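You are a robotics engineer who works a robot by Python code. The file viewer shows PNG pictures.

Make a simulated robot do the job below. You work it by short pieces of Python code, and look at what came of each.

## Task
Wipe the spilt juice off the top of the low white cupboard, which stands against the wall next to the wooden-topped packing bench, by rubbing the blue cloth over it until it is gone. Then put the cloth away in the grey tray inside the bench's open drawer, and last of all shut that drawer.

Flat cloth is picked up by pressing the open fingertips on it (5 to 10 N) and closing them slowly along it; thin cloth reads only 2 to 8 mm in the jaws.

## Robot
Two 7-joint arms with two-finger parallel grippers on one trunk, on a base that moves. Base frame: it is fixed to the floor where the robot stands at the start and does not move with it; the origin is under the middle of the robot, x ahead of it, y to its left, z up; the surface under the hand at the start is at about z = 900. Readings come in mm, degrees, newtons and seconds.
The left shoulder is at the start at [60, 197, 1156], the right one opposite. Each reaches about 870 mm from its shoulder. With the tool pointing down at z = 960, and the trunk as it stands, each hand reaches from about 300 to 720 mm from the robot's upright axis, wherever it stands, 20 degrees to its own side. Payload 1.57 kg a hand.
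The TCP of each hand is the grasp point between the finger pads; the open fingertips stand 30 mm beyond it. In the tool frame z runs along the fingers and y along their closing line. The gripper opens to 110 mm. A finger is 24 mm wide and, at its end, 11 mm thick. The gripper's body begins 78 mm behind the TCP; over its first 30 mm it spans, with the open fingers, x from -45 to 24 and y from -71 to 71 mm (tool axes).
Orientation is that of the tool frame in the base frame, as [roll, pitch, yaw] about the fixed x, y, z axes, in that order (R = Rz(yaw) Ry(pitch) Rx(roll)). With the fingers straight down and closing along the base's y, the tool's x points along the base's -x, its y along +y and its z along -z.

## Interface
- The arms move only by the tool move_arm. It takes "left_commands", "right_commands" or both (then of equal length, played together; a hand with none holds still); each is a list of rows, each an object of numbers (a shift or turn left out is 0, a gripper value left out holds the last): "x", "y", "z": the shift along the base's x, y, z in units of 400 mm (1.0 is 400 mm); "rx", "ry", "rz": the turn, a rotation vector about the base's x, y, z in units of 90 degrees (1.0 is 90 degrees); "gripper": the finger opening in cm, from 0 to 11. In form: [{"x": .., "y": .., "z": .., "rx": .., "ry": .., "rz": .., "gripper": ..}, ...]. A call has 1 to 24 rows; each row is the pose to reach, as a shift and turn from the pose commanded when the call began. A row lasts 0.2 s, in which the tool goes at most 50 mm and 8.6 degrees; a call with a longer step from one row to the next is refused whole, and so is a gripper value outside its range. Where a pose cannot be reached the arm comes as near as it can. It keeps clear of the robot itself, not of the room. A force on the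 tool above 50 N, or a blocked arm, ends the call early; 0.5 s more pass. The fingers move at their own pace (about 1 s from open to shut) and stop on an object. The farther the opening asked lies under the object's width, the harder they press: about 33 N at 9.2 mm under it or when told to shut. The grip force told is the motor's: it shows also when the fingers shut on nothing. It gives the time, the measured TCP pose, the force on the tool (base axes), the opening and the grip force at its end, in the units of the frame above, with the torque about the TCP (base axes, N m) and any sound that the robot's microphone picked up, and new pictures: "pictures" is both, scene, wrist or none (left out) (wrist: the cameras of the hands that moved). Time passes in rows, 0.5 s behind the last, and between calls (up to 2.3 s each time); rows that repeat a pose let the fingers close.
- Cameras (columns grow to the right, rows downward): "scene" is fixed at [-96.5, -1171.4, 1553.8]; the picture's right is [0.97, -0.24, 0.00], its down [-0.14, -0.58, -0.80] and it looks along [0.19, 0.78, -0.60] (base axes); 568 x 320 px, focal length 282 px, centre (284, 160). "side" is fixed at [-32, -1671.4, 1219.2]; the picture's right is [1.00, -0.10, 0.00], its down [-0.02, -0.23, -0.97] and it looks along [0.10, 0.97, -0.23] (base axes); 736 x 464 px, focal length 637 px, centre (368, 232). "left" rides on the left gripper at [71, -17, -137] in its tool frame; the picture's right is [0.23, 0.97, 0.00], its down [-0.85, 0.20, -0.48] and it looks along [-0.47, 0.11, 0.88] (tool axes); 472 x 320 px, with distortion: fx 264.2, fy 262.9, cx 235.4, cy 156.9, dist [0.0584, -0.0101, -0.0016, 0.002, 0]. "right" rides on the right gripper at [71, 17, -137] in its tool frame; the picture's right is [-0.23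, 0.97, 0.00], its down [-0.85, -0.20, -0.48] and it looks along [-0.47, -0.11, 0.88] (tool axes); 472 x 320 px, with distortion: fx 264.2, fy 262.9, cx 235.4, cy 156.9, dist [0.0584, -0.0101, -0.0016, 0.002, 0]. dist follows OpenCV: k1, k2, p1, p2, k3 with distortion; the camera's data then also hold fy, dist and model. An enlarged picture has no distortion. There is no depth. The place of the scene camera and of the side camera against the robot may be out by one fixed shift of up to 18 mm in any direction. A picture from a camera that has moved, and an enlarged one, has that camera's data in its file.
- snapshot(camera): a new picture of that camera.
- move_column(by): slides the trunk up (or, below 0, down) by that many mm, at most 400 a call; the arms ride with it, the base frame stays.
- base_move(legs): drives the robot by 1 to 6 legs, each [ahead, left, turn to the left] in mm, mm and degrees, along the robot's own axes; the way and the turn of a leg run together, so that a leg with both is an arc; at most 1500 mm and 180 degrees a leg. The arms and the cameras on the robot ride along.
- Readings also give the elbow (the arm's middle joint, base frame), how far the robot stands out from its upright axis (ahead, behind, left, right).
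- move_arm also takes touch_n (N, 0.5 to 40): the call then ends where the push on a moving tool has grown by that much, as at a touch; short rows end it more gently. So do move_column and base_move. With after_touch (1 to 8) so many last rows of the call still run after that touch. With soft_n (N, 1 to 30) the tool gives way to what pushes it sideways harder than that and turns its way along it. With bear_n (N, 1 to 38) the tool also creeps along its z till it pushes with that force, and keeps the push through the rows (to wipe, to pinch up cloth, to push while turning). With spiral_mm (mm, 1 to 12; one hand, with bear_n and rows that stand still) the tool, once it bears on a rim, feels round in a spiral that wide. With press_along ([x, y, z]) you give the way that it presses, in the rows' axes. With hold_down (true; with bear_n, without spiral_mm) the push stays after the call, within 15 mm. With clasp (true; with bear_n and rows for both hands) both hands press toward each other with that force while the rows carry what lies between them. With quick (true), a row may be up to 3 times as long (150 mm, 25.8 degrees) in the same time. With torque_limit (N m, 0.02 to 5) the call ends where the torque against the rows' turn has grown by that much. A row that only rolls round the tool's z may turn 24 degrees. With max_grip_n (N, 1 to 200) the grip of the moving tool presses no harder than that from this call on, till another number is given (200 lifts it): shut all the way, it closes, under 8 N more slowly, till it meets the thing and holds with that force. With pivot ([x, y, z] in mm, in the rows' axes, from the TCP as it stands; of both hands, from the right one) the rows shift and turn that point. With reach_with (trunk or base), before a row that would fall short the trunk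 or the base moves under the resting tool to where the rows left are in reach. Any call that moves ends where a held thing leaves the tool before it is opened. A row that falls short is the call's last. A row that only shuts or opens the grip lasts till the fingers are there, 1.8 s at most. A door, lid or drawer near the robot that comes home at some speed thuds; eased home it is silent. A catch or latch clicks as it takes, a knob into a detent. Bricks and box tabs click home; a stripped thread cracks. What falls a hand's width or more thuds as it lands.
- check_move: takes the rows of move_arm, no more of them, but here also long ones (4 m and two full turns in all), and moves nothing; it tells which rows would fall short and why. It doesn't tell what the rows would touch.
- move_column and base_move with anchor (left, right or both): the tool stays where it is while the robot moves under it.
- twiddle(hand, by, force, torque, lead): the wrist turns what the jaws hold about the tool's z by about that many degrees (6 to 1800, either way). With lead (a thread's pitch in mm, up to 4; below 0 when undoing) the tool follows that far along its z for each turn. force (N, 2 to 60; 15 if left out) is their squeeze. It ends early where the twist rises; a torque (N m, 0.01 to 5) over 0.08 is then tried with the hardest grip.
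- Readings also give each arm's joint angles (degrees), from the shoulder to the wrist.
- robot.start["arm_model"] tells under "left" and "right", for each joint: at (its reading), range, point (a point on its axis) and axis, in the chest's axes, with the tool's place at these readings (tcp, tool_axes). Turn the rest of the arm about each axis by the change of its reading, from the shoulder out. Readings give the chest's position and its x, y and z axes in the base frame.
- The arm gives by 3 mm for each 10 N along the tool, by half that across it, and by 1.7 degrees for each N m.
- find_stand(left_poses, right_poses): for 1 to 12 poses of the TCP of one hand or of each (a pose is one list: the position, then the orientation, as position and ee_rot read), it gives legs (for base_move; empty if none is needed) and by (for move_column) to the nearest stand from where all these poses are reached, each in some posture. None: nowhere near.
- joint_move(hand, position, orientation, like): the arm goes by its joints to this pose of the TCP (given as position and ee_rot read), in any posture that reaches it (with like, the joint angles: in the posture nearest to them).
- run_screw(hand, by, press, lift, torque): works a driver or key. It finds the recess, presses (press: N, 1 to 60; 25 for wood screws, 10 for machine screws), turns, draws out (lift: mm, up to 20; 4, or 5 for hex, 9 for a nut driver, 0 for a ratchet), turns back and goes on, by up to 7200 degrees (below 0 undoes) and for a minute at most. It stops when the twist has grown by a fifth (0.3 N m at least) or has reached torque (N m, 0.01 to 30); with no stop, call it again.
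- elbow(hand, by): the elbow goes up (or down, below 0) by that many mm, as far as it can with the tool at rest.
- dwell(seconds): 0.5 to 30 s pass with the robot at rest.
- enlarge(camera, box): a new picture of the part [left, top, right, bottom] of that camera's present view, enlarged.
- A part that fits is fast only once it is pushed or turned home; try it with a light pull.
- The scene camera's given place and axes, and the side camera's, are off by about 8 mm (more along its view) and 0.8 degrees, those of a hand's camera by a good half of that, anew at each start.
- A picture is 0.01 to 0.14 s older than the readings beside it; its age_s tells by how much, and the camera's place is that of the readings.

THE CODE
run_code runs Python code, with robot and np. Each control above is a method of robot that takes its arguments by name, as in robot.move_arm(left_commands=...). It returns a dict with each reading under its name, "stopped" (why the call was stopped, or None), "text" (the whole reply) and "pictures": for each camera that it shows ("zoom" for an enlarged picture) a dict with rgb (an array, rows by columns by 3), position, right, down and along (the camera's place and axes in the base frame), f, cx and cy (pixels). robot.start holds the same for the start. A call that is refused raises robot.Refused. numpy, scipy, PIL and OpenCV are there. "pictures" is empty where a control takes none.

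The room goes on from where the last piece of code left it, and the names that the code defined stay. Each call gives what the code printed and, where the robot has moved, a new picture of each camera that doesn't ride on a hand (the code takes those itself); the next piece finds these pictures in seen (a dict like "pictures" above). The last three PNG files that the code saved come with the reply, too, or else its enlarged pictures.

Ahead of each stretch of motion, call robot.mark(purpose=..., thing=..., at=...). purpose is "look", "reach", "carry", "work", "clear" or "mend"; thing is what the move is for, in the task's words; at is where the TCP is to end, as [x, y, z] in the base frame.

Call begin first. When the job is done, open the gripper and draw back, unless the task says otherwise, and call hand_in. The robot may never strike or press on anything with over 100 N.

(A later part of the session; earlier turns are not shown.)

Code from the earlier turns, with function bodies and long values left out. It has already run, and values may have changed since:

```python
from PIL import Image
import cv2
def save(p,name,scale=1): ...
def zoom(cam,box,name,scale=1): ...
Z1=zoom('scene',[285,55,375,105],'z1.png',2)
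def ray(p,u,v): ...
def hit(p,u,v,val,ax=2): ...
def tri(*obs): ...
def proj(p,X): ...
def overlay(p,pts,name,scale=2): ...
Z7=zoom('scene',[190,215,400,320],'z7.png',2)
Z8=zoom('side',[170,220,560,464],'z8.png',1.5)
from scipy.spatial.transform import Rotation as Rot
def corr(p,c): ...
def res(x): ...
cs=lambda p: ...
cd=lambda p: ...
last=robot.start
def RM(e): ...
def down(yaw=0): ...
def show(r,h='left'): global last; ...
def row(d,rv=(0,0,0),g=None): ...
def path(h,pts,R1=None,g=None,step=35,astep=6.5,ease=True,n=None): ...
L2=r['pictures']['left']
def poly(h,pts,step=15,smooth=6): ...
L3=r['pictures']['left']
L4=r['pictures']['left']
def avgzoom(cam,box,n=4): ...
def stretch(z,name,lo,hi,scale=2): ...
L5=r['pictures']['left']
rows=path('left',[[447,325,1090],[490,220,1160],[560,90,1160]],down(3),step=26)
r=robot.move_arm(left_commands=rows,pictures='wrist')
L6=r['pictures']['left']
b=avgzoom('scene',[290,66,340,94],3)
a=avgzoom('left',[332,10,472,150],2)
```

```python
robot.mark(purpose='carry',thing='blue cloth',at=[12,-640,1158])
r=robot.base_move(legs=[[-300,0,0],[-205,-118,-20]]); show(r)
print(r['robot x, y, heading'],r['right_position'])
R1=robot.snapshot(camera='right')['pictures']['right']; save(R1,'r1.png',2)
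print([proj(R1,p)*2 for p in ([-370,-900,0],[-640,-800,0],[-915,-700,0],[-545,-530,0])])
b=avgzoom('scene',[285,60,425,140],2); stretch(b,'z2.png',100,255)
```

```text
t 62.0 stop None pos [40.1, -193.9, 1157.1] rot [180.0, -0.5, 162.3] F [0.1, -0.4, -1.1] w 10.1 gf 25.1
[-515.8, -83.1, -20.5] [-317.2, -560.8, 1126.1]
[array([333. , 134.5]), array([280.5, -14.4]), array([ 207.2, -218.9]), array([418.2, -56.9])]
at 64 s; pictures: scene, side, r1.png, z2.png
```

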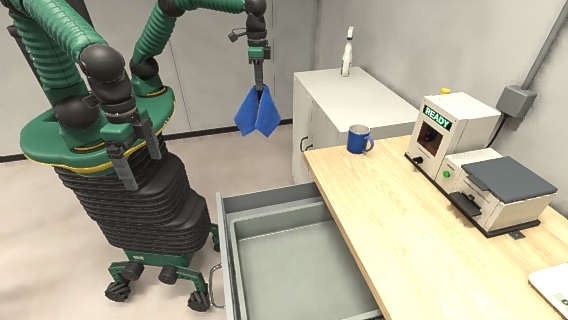

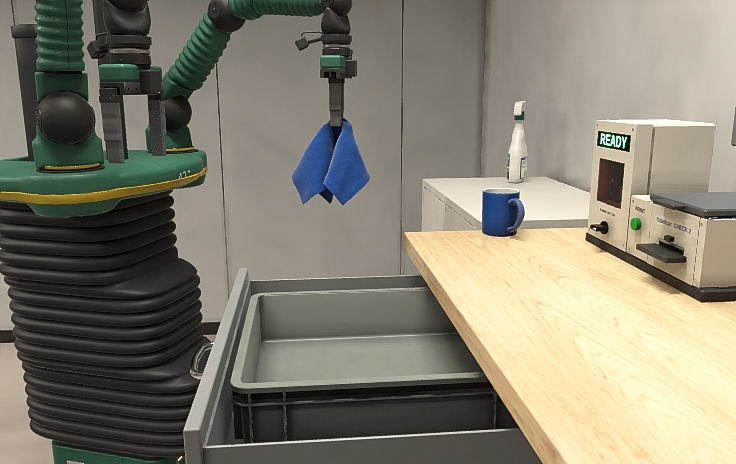

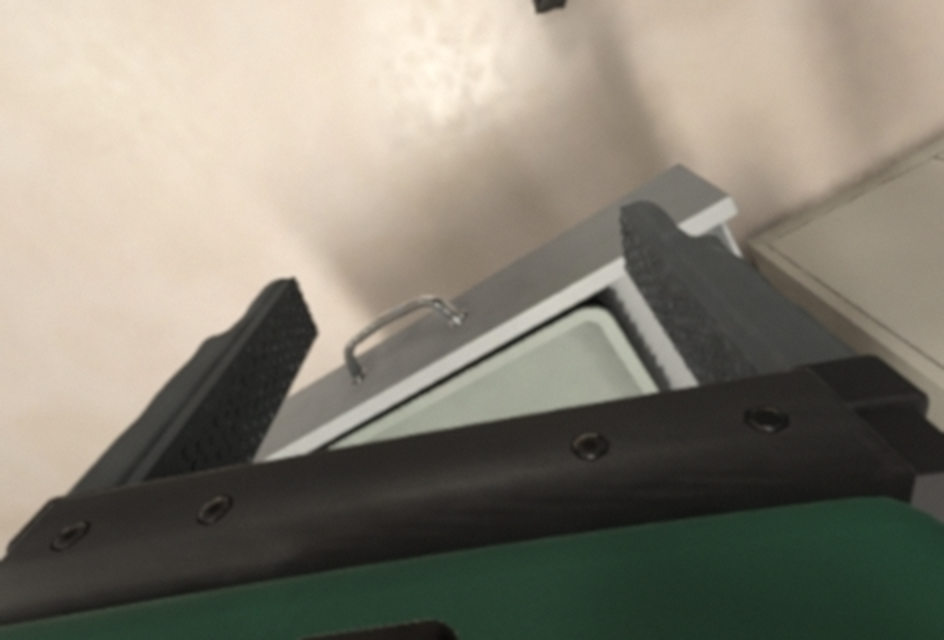

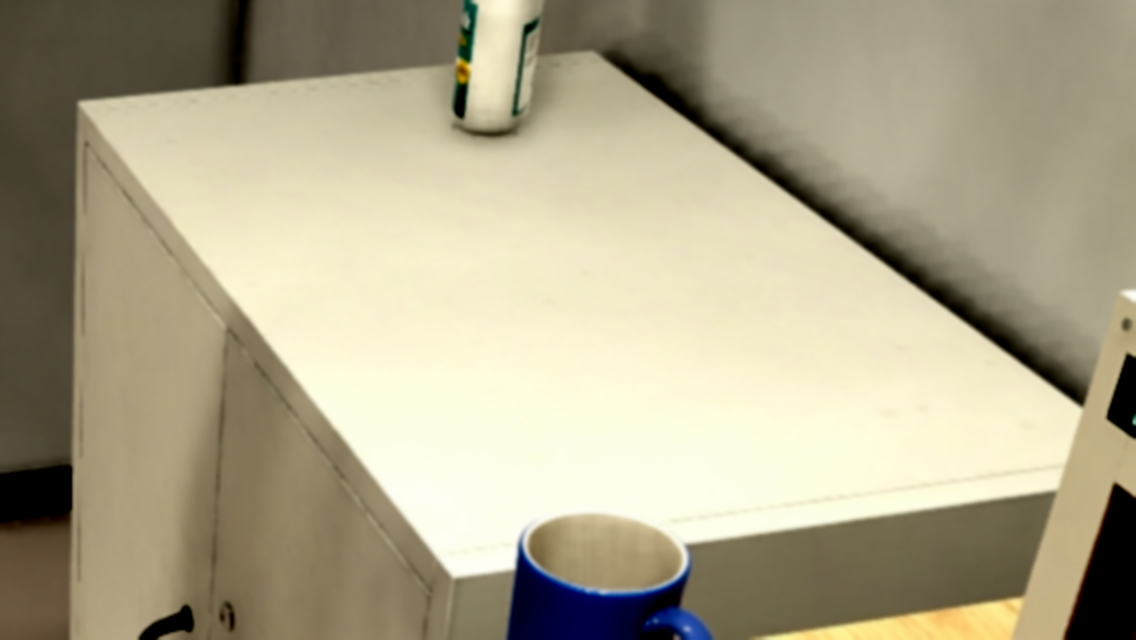

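```python
print(hit(cs(b),85,71,897))
b2=avgzoom('scene',[285,55,375,105],2); stretch(b2,'z2.png',170,240)
stretch(Z1,'z3.png',170,240)
L7=robot.snapshot(camera='left'); print(L7.get('left_width')); 
za=robot.enlarge(camera='side',box=[280,100,400,210])['pictures']['zoom']
im=Image.new('RGB',(736+708,480)); im.paste(Image.fromarray(za['rgb'].astype(np.uint8)),(0,0)); im.paste(Image.fromarray(L7['pictures']['left']['rgb'].astype(np.uint8)).resize((708,480)),(736,0)); im.save('z1.png')
```

```text
[420.4 431.1 897. ]
None
at 67 s; pictures: z2.png, z3.png, z1.png
```

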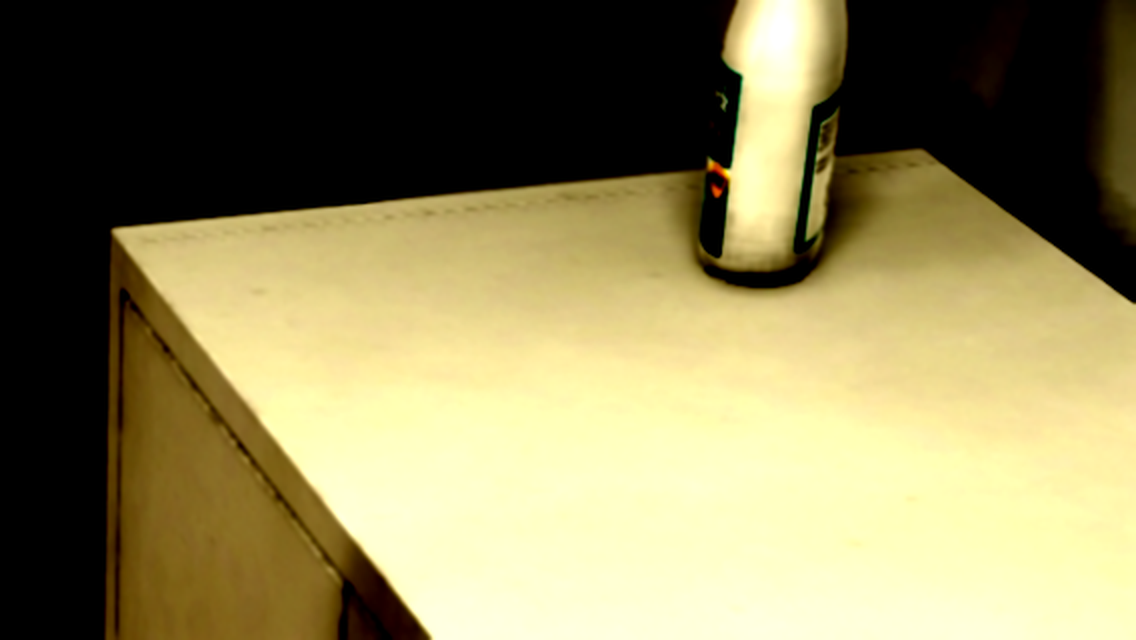

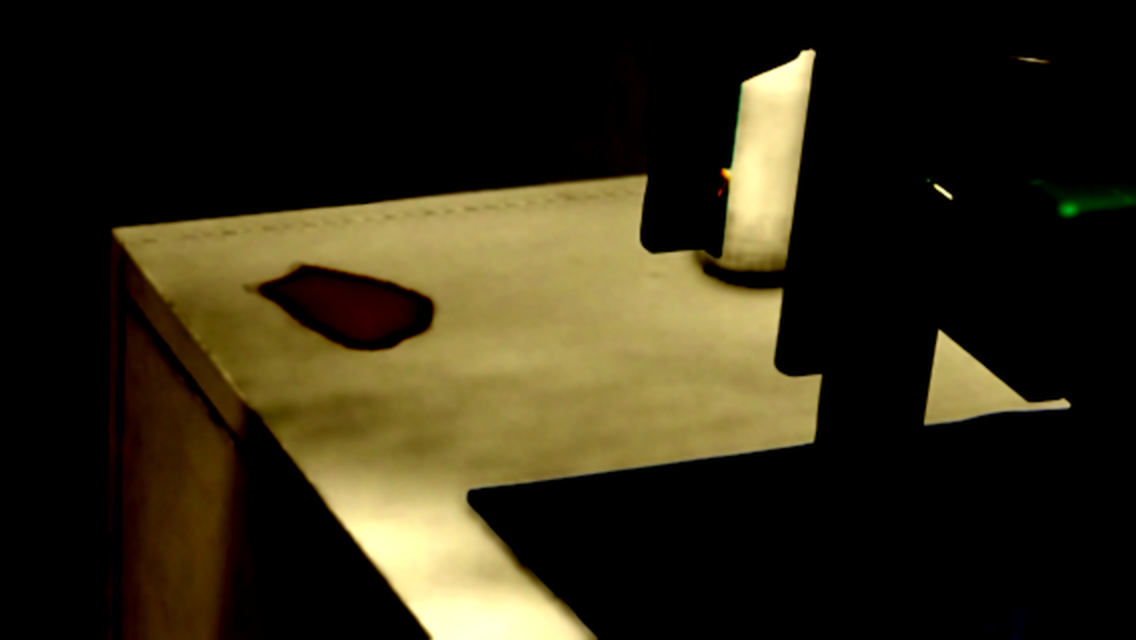

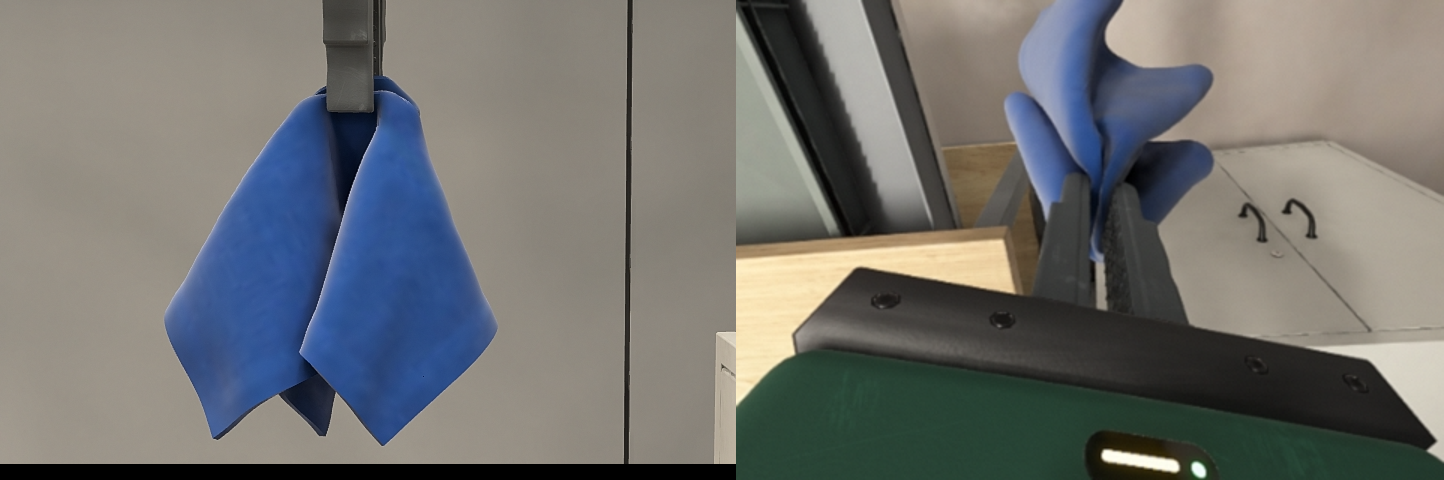

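```python
def ortho(p,x0=380,x1=520,y0=330,y1=500,s=3,z=898):
    xs,ys=np.meshgrid(np.arange(x0,x1,1/s),np.arange(y1,y0,-1/s))
    Q=np.stack([xs,ys,np.full_like(xs,z)],-1)-p['position']
    c=np.stack([Q@p['right'],Q@p['down'],Q@p['along']],-1)
    K=np.array([[p['f'],0,p['cx']],[0,p.get('fy',p['f']),p['cy']],[0,0,1.]])
    uv=cv2.projectPoints(c.reshape(-1,3),np.zeros(3),np.zeros(3),K,np.array(p.get('dist',np.zeros(5)),float))[0].reshape(*xs.shape,2).astype(np.float32)
    return cv2.remap(np.asarray(p['rgb'],np.float32),uv[...,0],uv[...,1],cv2.INTER_LINEAR)
def hp(o,g=12): return np.clip(128+g*(cv2.GaussianBlur(o,(0,0),2.5)-cv2.GaussianBlur(o,(0,0),20)),0,255)
b3=avgzoom('scene',[285,55,375,105],4); c3=avgzoom('side',[415,150,535,225],4)
ims=[ortho(L2),hp(ortho(L3)),hp(ortho(L4))],[hp(ortho(L5)),hp(ortho(cs(b3),z=896.6)),hp(ortho(cd(c3),z=896.6))]
save({'rgb':np.vstack([np.hstack(i) for i in ims])},'z1.png')
stretch(c3,'z2.png',140,210,1.5)
print(b3['rgb'][143:149,122:137].mean(2).round(0))
```

```text
[[223. 223. 223. 222. 223. 224. 223. 223. 222. 224. 224. 223. 223. 223.
  224.]
 [223. 223. 222. 221. 221. 221. 220. 220. 221. 220. 221. 221. 223. 223.
  224.]
 [224. 223. 222. 221. 220. 218. 217. 218. 217. 218. 219. 220. 222. 223.
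  224.]
 [223. 223. 224. 222. 220. 218. 218. 218. 218. 219. 220. 221. 222. 223.
  225.]
 [223. 224. 224. 224. 223. 222. 221. 221. 222. 222. 222. 222. 223. 224.
  225.]
 [224. 224. 224. 225. 224. 225. 225. 225. 224. 224. 225. 224. 223. 225.
  224.]]
at 67 s; pictures: z1.png, z2.png
```

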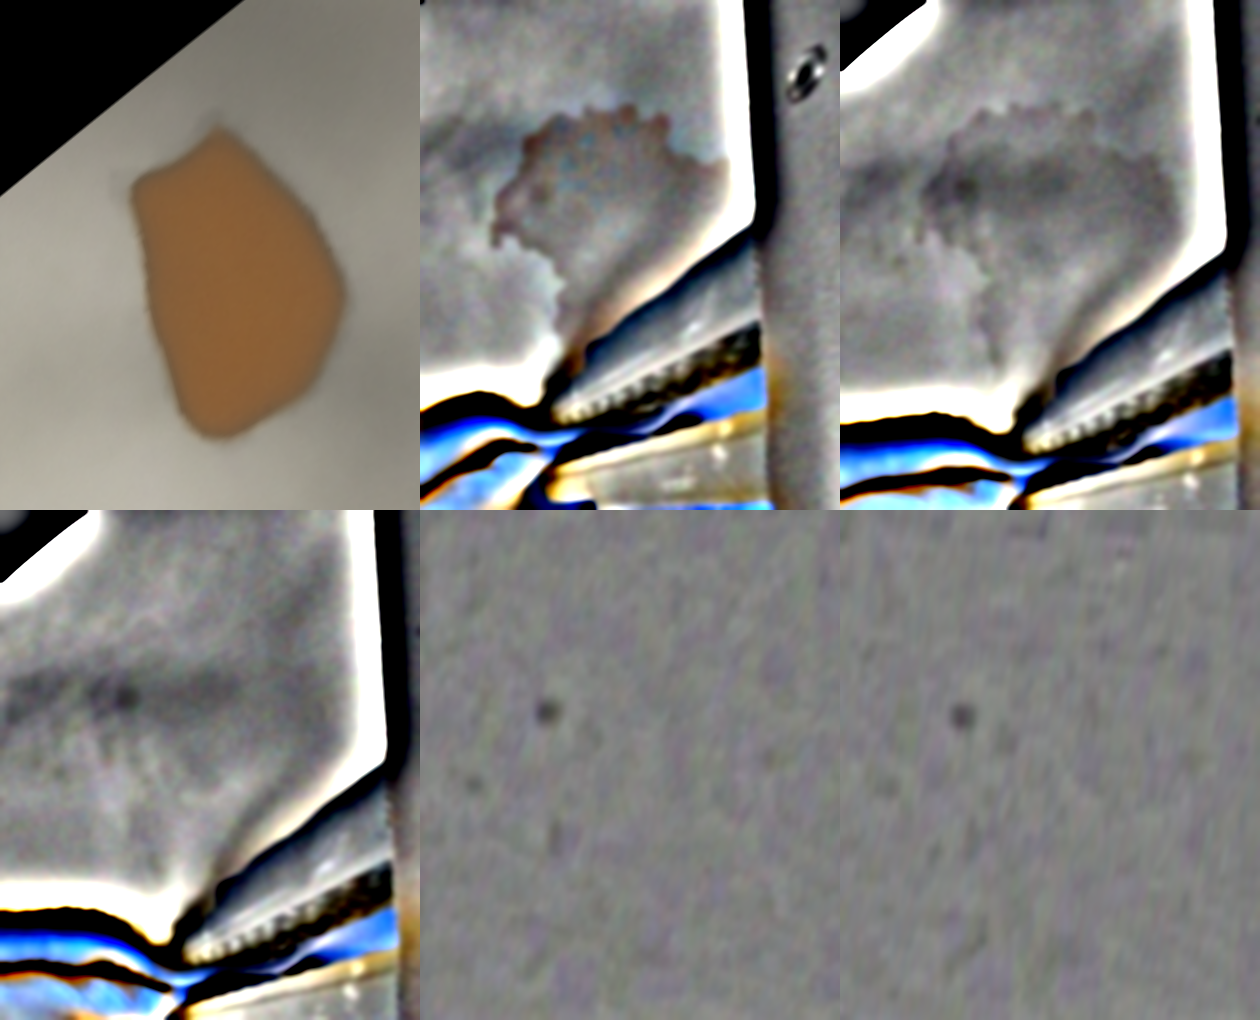

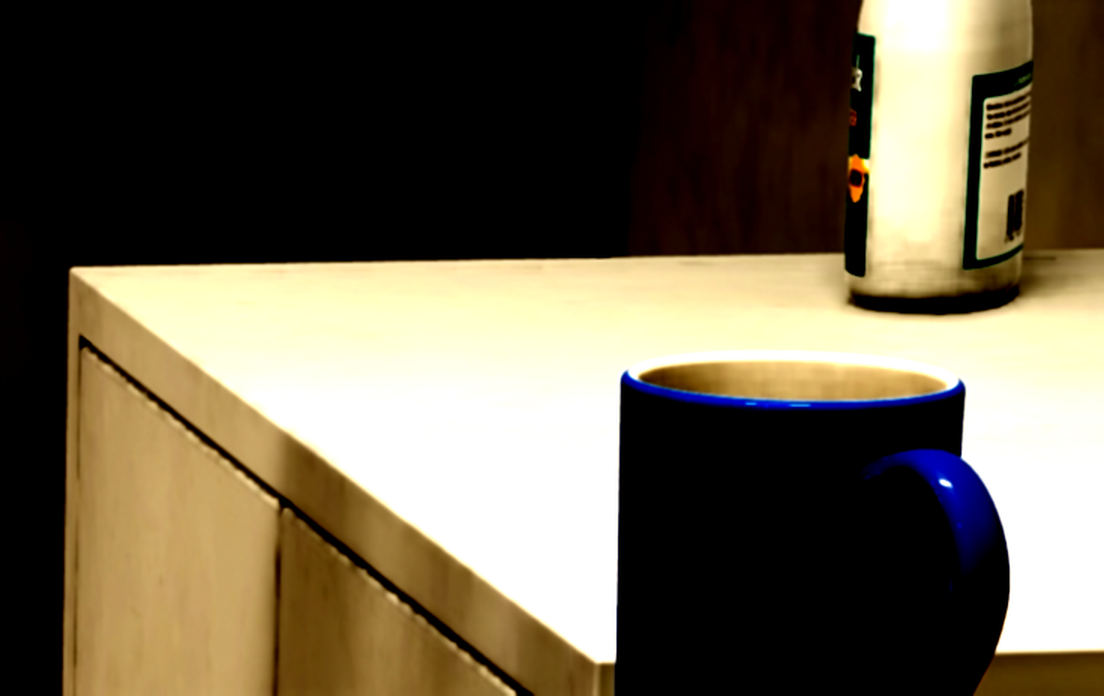

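```python
robot.mark(purpose='carry',thing='blue cloth',at=[2,-650,1157])
r=robot.base_move(legs=[[123,-442,0]]); show(r)
print(r['robot x, y, heading'],r['right_position'])
L8=robot.snapshot(camera='left')['pictures']['left']
overlay(L8,[[-122,-547,841],[-120,-903,841],[182,-545,841],[182,-903,841],[182,-725,898],[30,-725,756]],'l1.png')
for z in (1080,850):
    print(robot.check_move(left_commands=path('left',[[25,-725,z]],down(-20)))['text'])
```

```text
t 70.2 stop None pos [2.0, -647.9, 1157.0] rot [180.0, -0.4, 162.3] F [0.1, -0.2, -0.5] w 10.1 gf 24.7
[-555.2, -530.9, -20.6] [-355.1, -1012.2, 1125.9]
every row is in reach
every row is in reach
at 72 s; pictures: scene, side, l1.png
```

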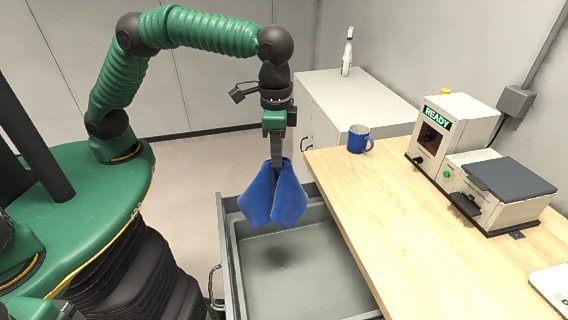

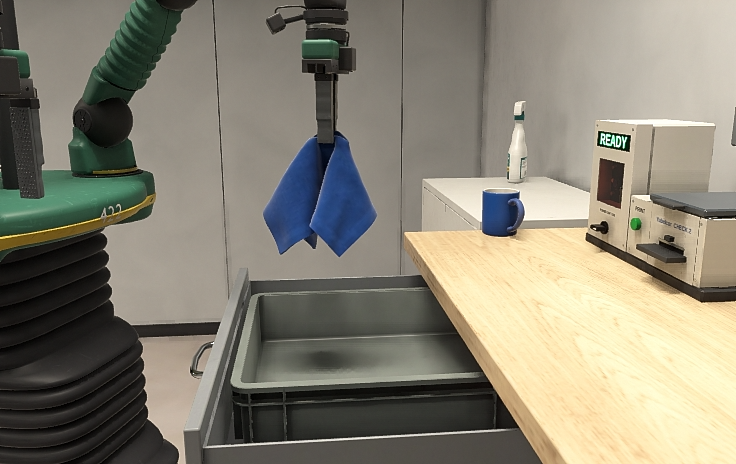

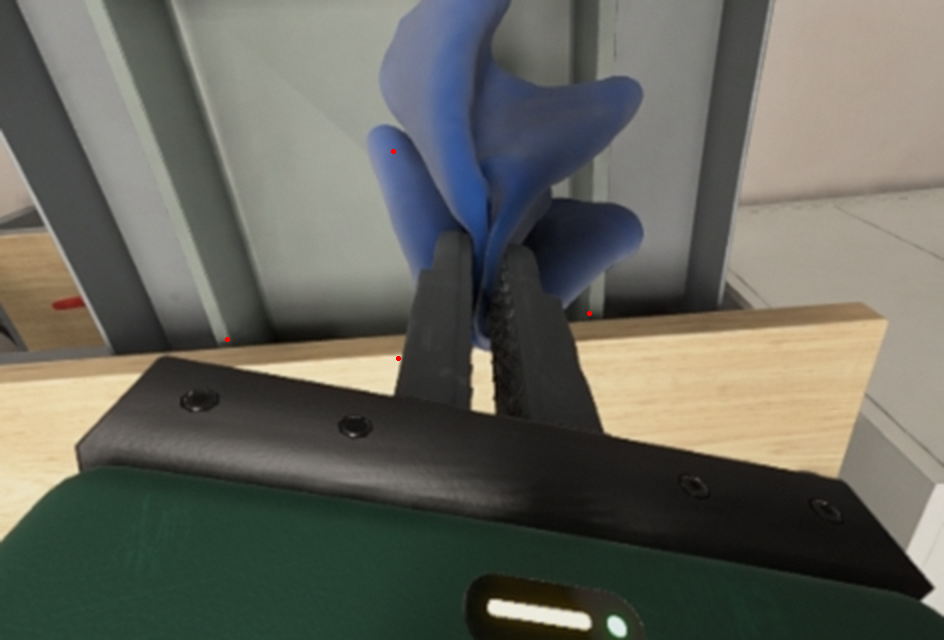

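```python
robot.mark(purpose='carry',thing='blue cloth',at=[42,-765,818])
rows=path('left',[[40,-715,1070],[42,-705,920],[42,-765,818]],down(-10),step=22)
print(len(rows),robot.check_move(left_commands=rows)['text'])
r=robot.move_arm(left_commands=rows,pictures='wrist'); show(r)
save(r['pictures']['left'],'l1.png',2)
zoom('scene',[200,190,420,320],'z2.png',2);
```

```text
17 every row is in reach
t 76.3 stop None pos [41.5, -762.9, 819.4] rot [-179.8, -0.1, 169.7] F [0.3, -0.1, 0.9] w 10.5 gf 25.1
at 77 s; pictures: scene, side, l1.png, z2.png
```

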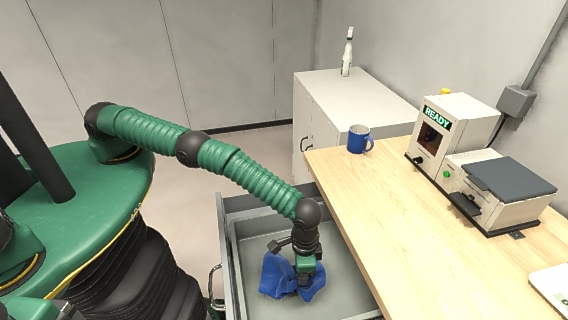

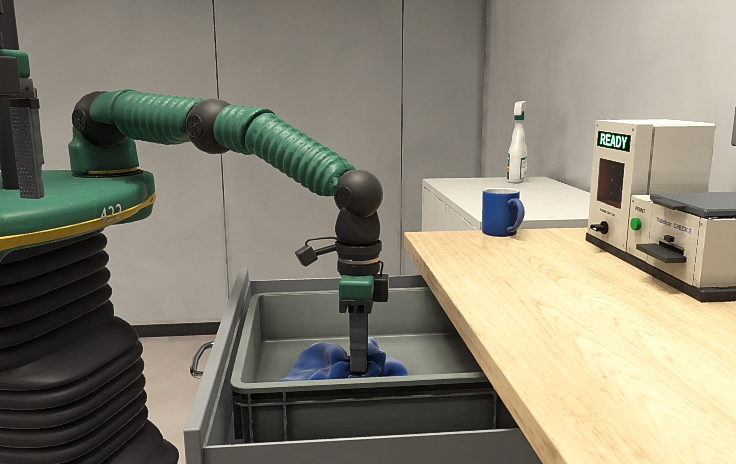

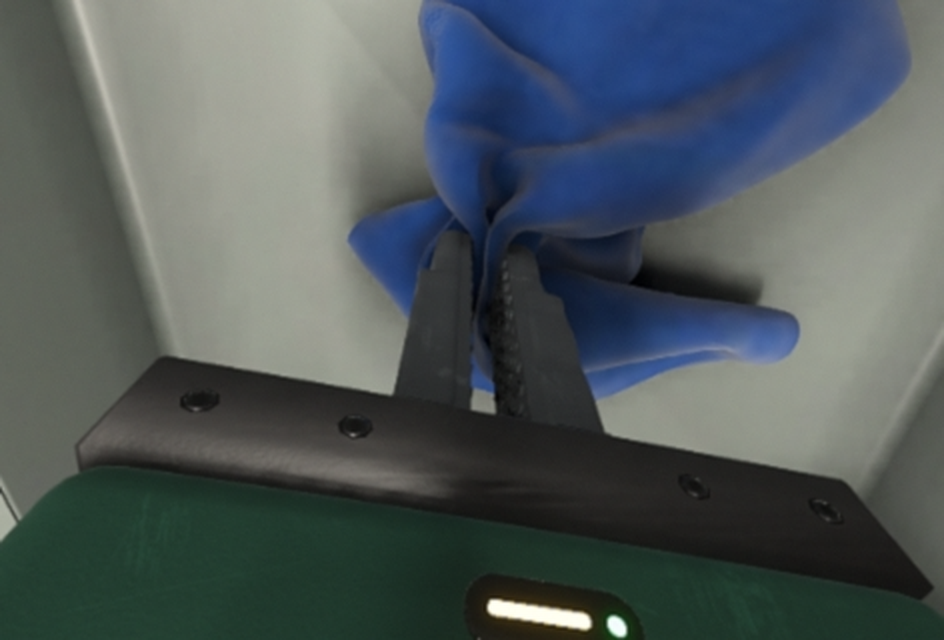

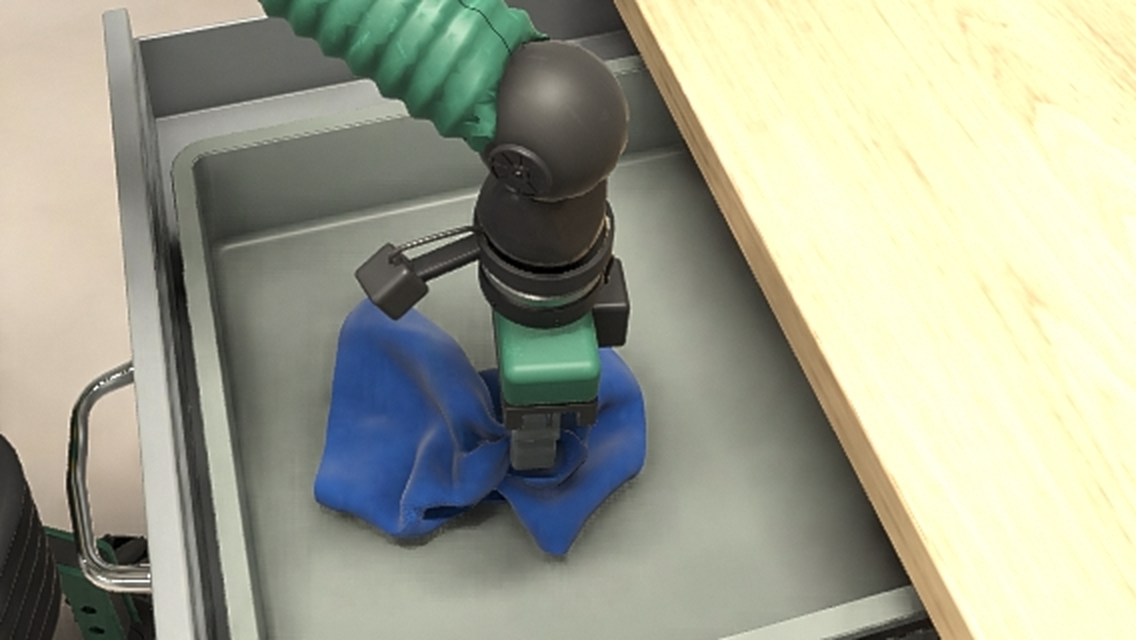

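```python
robot.mark(purpose='clear',thing='blue cloth',at=[-60,-748,950])
rows=[row([0,0,0],g=3),row([0,0,0],g=5.2),row([0,0,2],g=5.2)]+path('left',[[42,-763,900],[20,-758,950],[-60,-748,950]],down(-5),step=26)
r=robot.move_arm(left_commands=rows,pictures='wrist'); show(r)
L9=r['pictures']['left']; save(L9,'l1.png',2)
zoom('side',[170,220,560,464],'z2.png',1.3);
def tilt(t,yaw=0): return Rot.from_euler('z',yaw,degrees=True)*Rot.from_euler('y',-t,degrees=True)*RM([180,0,180])
def tcp_for(B,t,yaw=0):
    M=tilt(t,yaw).as_matrix(); return np.array(B,float)-12*M[:,2]+17.5*M[:,0]
def to_row(P,Rn,h='left',g=None):
    return row(np.array(P)-np.array(last[h+'_position']),np.degrees((Rn*RM(last[h+'_ee_rot']).inv()).as_rotvec()),g)
test=[to_row([-235,-728,930],tilt(8))]+[to_row(tcp_for([bx,-728,800],t),tilt(t)) for bx,t in [(-215,12),(-120,22),(0,34),(110,45),(170,45),(200,45),(220,45)]]
print(robot.check_move(left_commands=test)['text'])
```

```text
t 80.0 stop None pos [-61.2, -747.3, 946.9] rot [179.9, 0.3, 175.4] F [-1.3, -0.3, 0.4] w 52.2 gf 0.1
every row is in reach
at 80 s; pictures: scene, side, l1.png, z2.png
```

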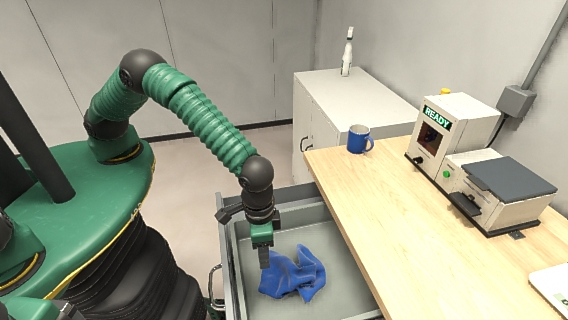

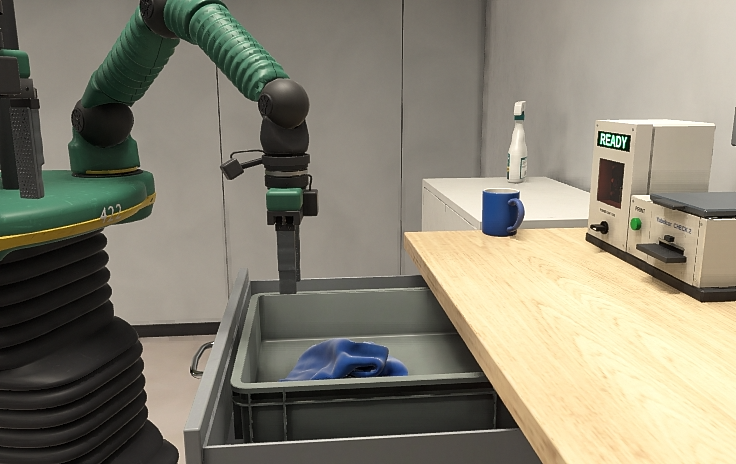

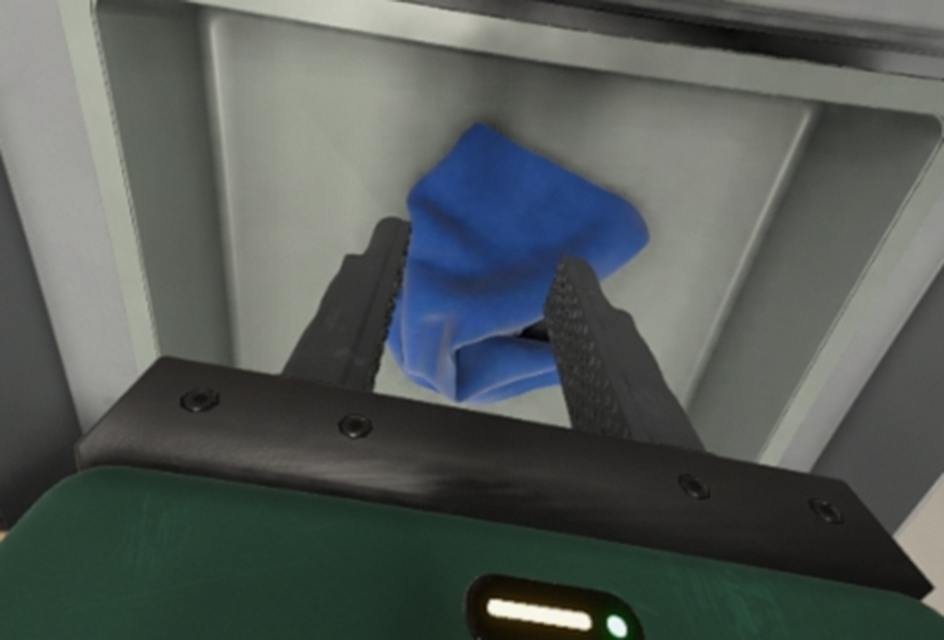

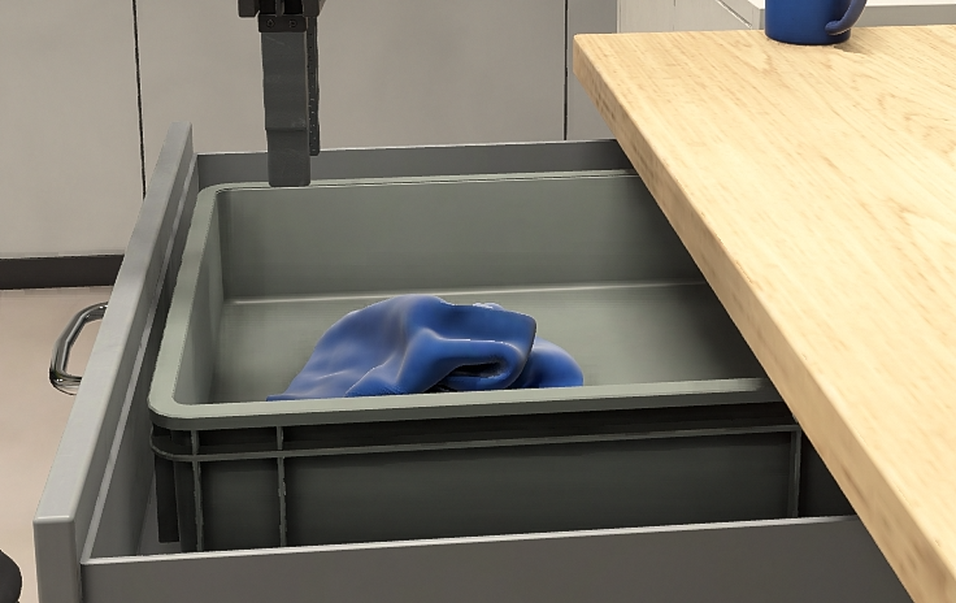

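```python
P=tcp_for([-220,-728,800],10)
robot.mark(purpose='reach',thing='drawer handle',at=P.tolist())
rows=path('left',[[-200,-735,955],[-246,-728,940],P],tilt(10),g=2.5,step=24)
print(len(rows),robot.check_move(left_commands=rows)['text'])
r=robot.move_arm(left_commands=rows,pictures='wrist'); show(r)
L10=r['pictures']['left']; overlay(L10,[[-203,-728,800],[-203,-677,800],[-203,-784,800]],'l1.png')
Zs=zoom('side',[110,270,290,400],'z2.png',1.3)
Zc=zoom('scene',[160,240,300,320],'z1.png',2)
```

```text
12 every row is in reach
t 84.0 stop None pos [-238.0, -728.1, 813.4] rot [179.8, 10.0, 179.7] F [-0.3, -0.3, 0.7] w 24.4 gf 0.0
at 84 s; pictures: scene, side, l1.png, z2.png, z1.png
```

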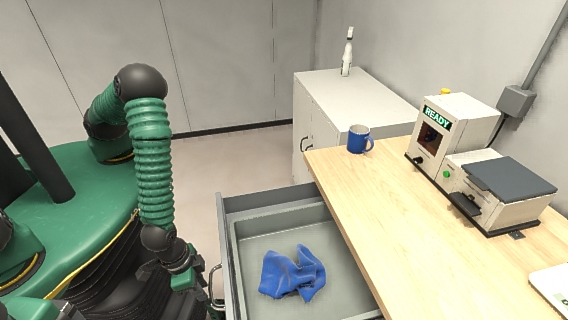

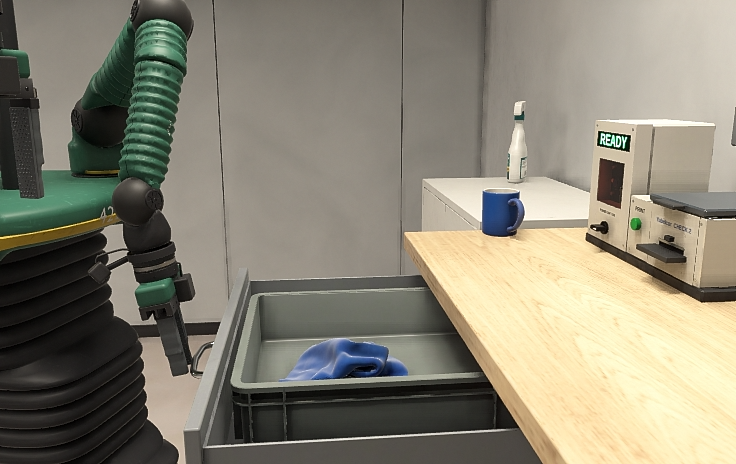

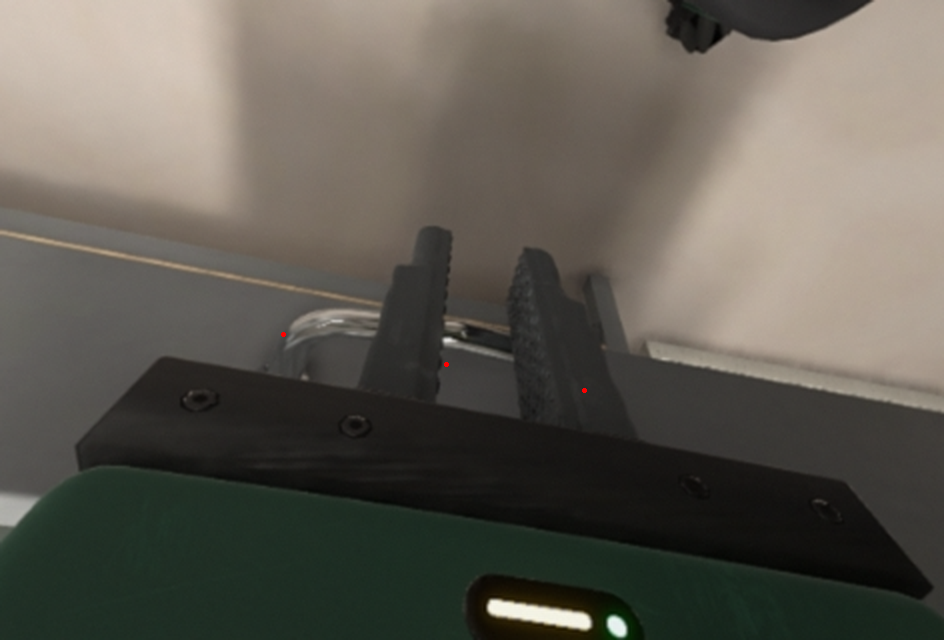

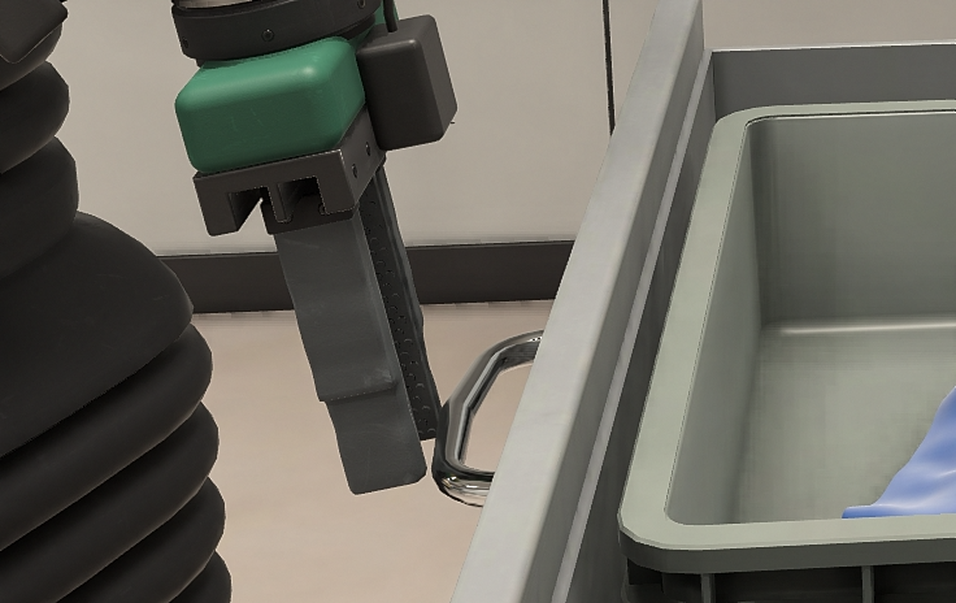

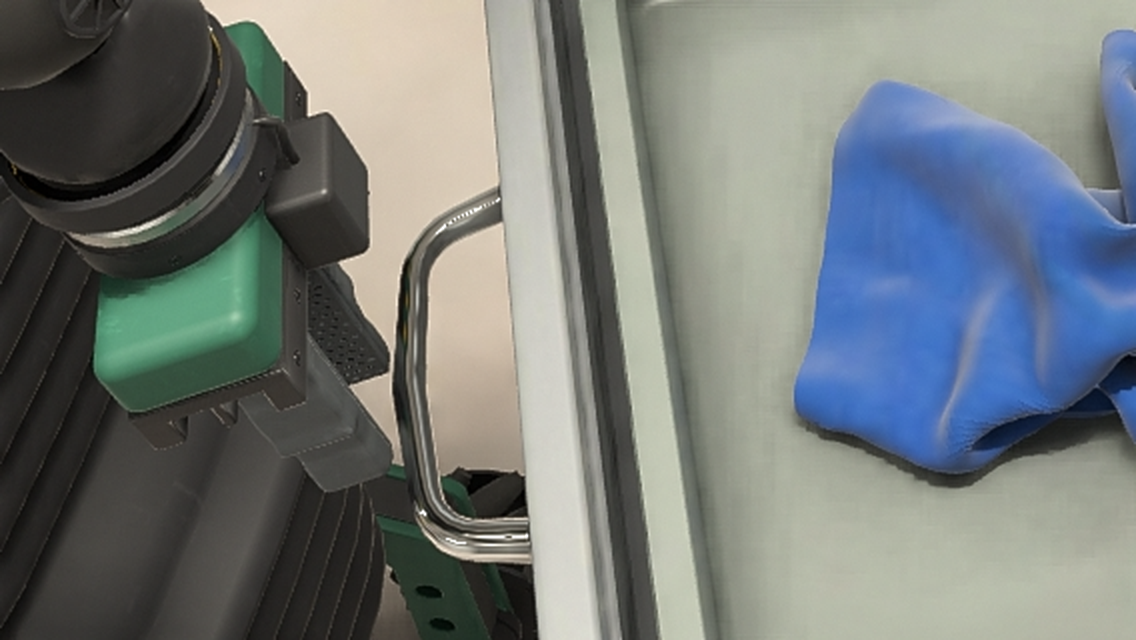

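```python
print(tri((L10,302/2,328/2),(cs(Zc),432/2,520/2),(cd(Zs),446/1.3,472/1.3)))
n=24; rows=[]
for i in range(1,n+1):
    u=i/n; f=0.3*u+0.7*(3*u*u-2*u**3)
    bx=-218+f*(115+218); t=10+33*f; bz=803-9*min(1,i/2)
    rows.append(to_row(tcp_for([bx,-728,bz],t),tilt(t)))
print(robot.check_move(left_commands=rows)['text'])
robot.mark(purpose='work',thing='drawer',at=tcp_for([165,-728,794],43).tolist())
r=robot.move_arm(left_commands=rows,pictures='wrist'); show(r)
L11=r['pictures']['left']; save(L11,'l1.png',2)
Zs=zoom('side',[320,220,580,440],'z2.png',1.3)
print(r['text'][-200:])
```

```text
(array([-205.9, -777.8,  800.6]), [1.7, 0.4, 2.0])
every row is in reach
t 89.1 stop None pos [93.3, -727.7, 787.9] rot [-179.6, 42.6, -179.6] F [-2.4, 1.8, -2.5] w 24.5 gf 0.5
ading: [-555.1, -530.6, -20.6]
stands out: [710.0, 329.0, 303.0, 451.0]
chest position: [-551.3, -534.9, 1155.5]
chest axes: [[0.937, -0.3492, -0.0022], [0.3492, 0.937, 0.0013], [0.0016, -0.002, 1.0]]
at 89 s; pictures: scene, side, l1.png, z2.png
```

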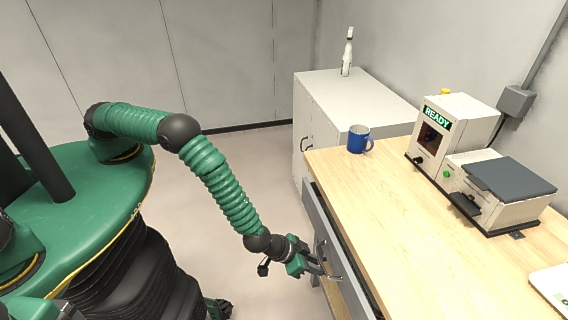

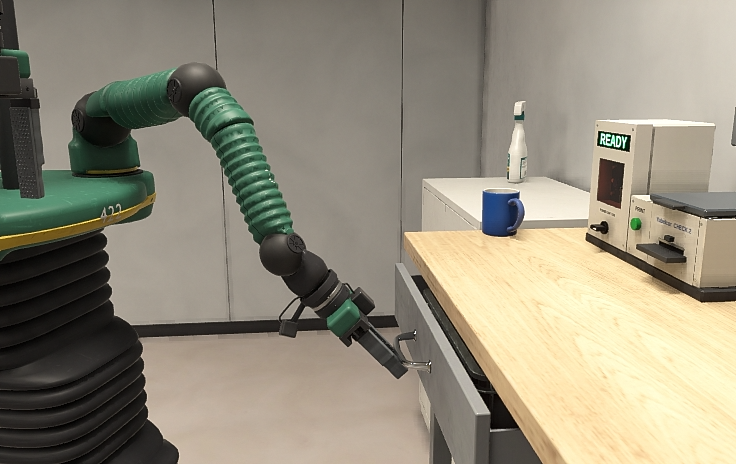

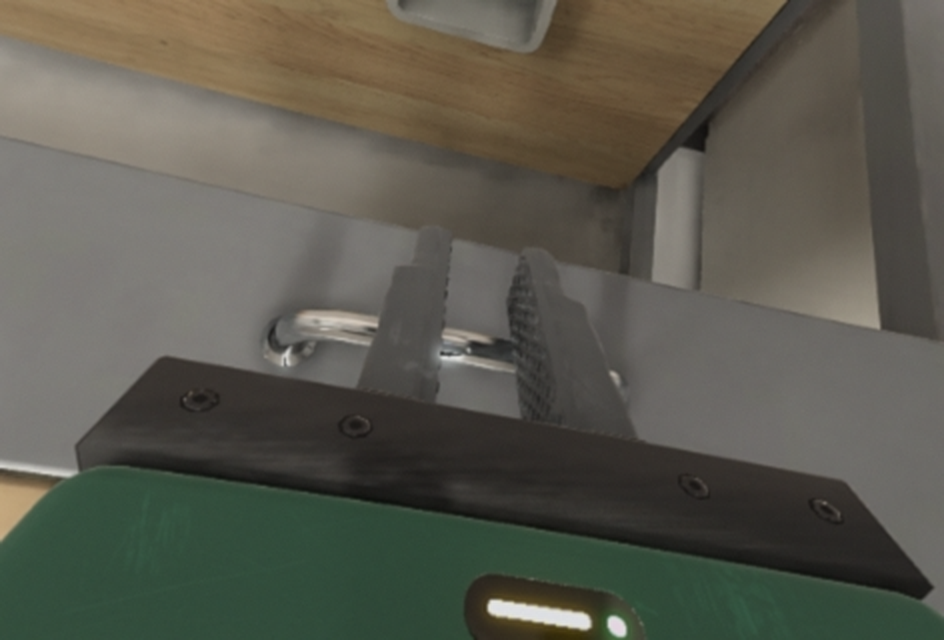

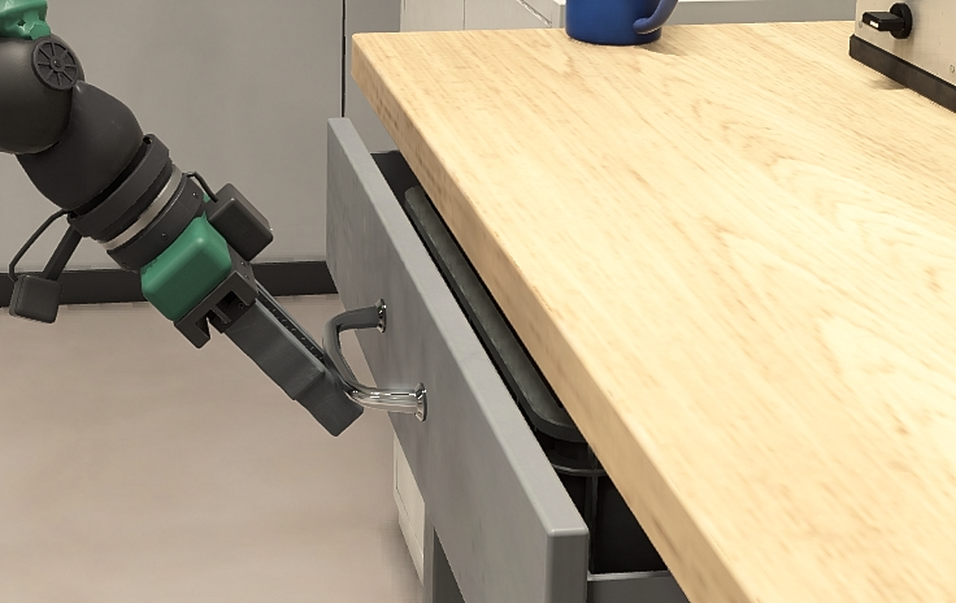

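```python
print('front',hit(cd(Zs),552/1.3,534/1.3,855),'leg',tri((cd(Zs),424/1.3,580/1.3),(L11,905/2,100/2)))
rows=[row([4*i,0,0],(0,-2*i/24,0)) for i in range(1,25)]
print(robot.check_move(left_commands=rows)['text'])
robot.mark(purpose='work',thing='drawer',at=[170,-728,788])
r=robot.move_arm(left_commands=rows,touch_n=14,pictures='wrist'); show(r)
L12=r['pictures']['left']; save(L12,'l1.png',2)
Zs=zoom('side',[320,220,580,464],'z2.png',1.5)
print(r['text'][-400:])
```

```text
front [  155.6 -1036.1   855. ] leg (array([ 237. , -405.8,  476.5]), [13.5, 13.5])
every row is in reach
t 94.5 stop None pos [186.1, -728.2, 785.9] rot [-179.7, 44.4, -179.5] F [-11.2, 0.2, -3.6] w 24.5 gf 0.3
12.0, -0.2, 65.8, -31.7]
right_elbow: [-538.5, -776.7, 1465.9]
left joints allow a turn about the tool's z of: [260.0, -80.0]
trunk travel left (down, up): [-651.0, 339.0]
robot x, y, heading: [-555.3, -530.6, -20.6]
stands out: [798.0, 329.0, 303.0, 452.0]
chest position: [-553.0, -534.3, 1155.5]
chest axes: [[0.937, -0.3493, -0.0015], [0.3493, 0.937, 0.0017], [0.0008, -0.0021, 1.0]]
heard: click
at 94 s; pictures: scene, side, l1.png, z2.png
```

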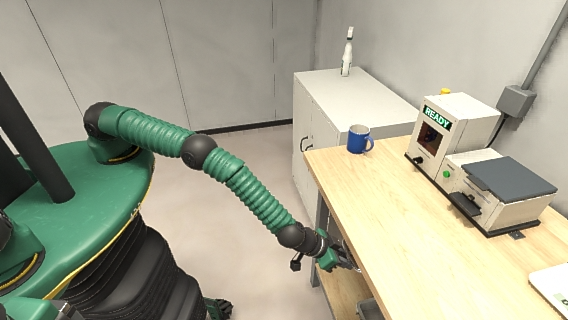

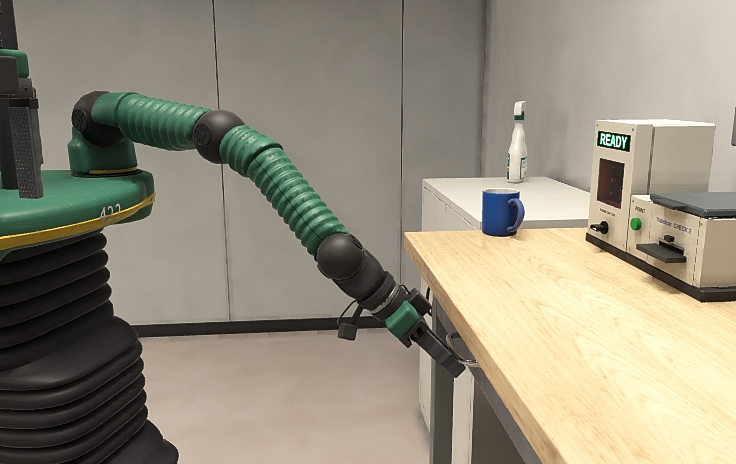

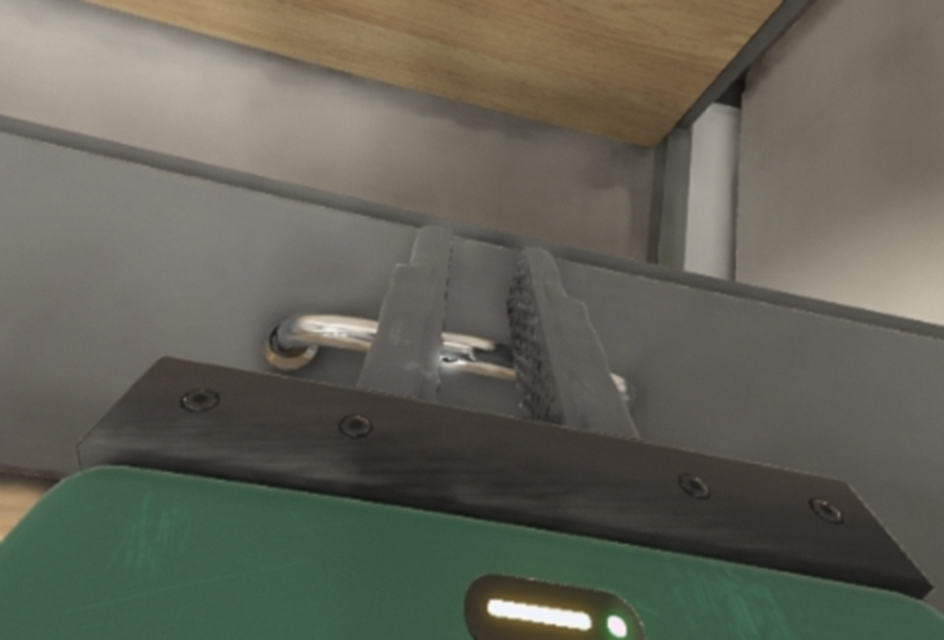

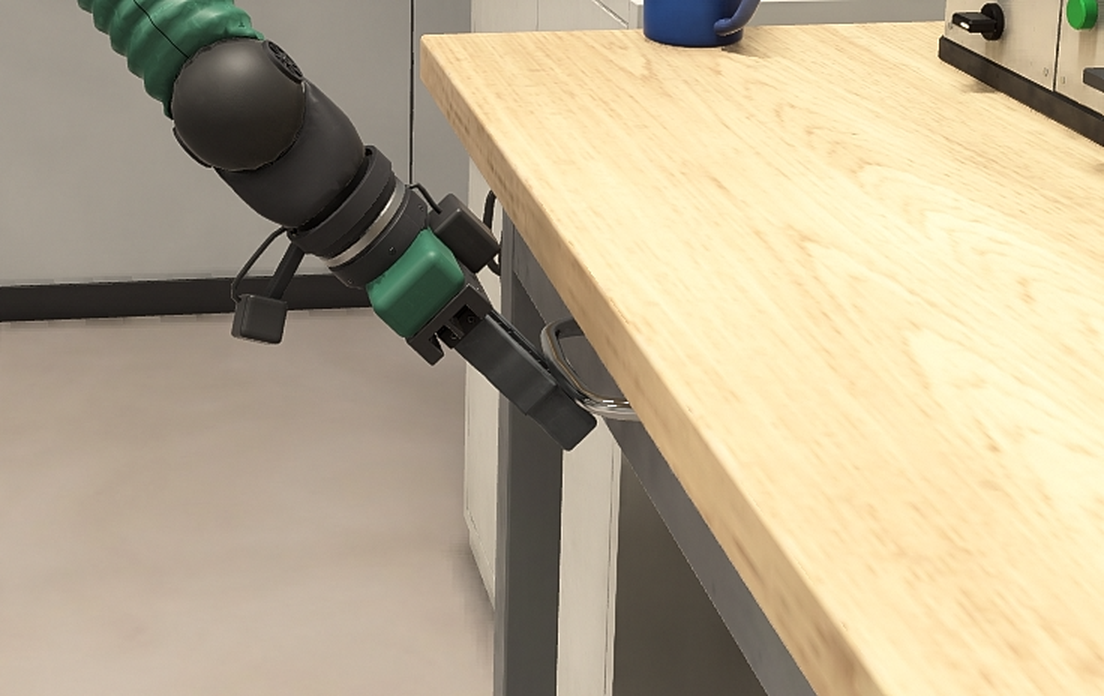

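```python
Zs=zoom('side',[400,270,500,370],'z2.png',1.5)
Zc=zoom('scene',[290,170,390,270],'z1.png',2)
Zl=zoom('left',[330,90,472,230],'z3.png',2)
print(r['left_moment'])
```

```text
[-0.05, -0.05, 0.14]
at 94 s; pictures: z2.png, z1.png, z3.png
```

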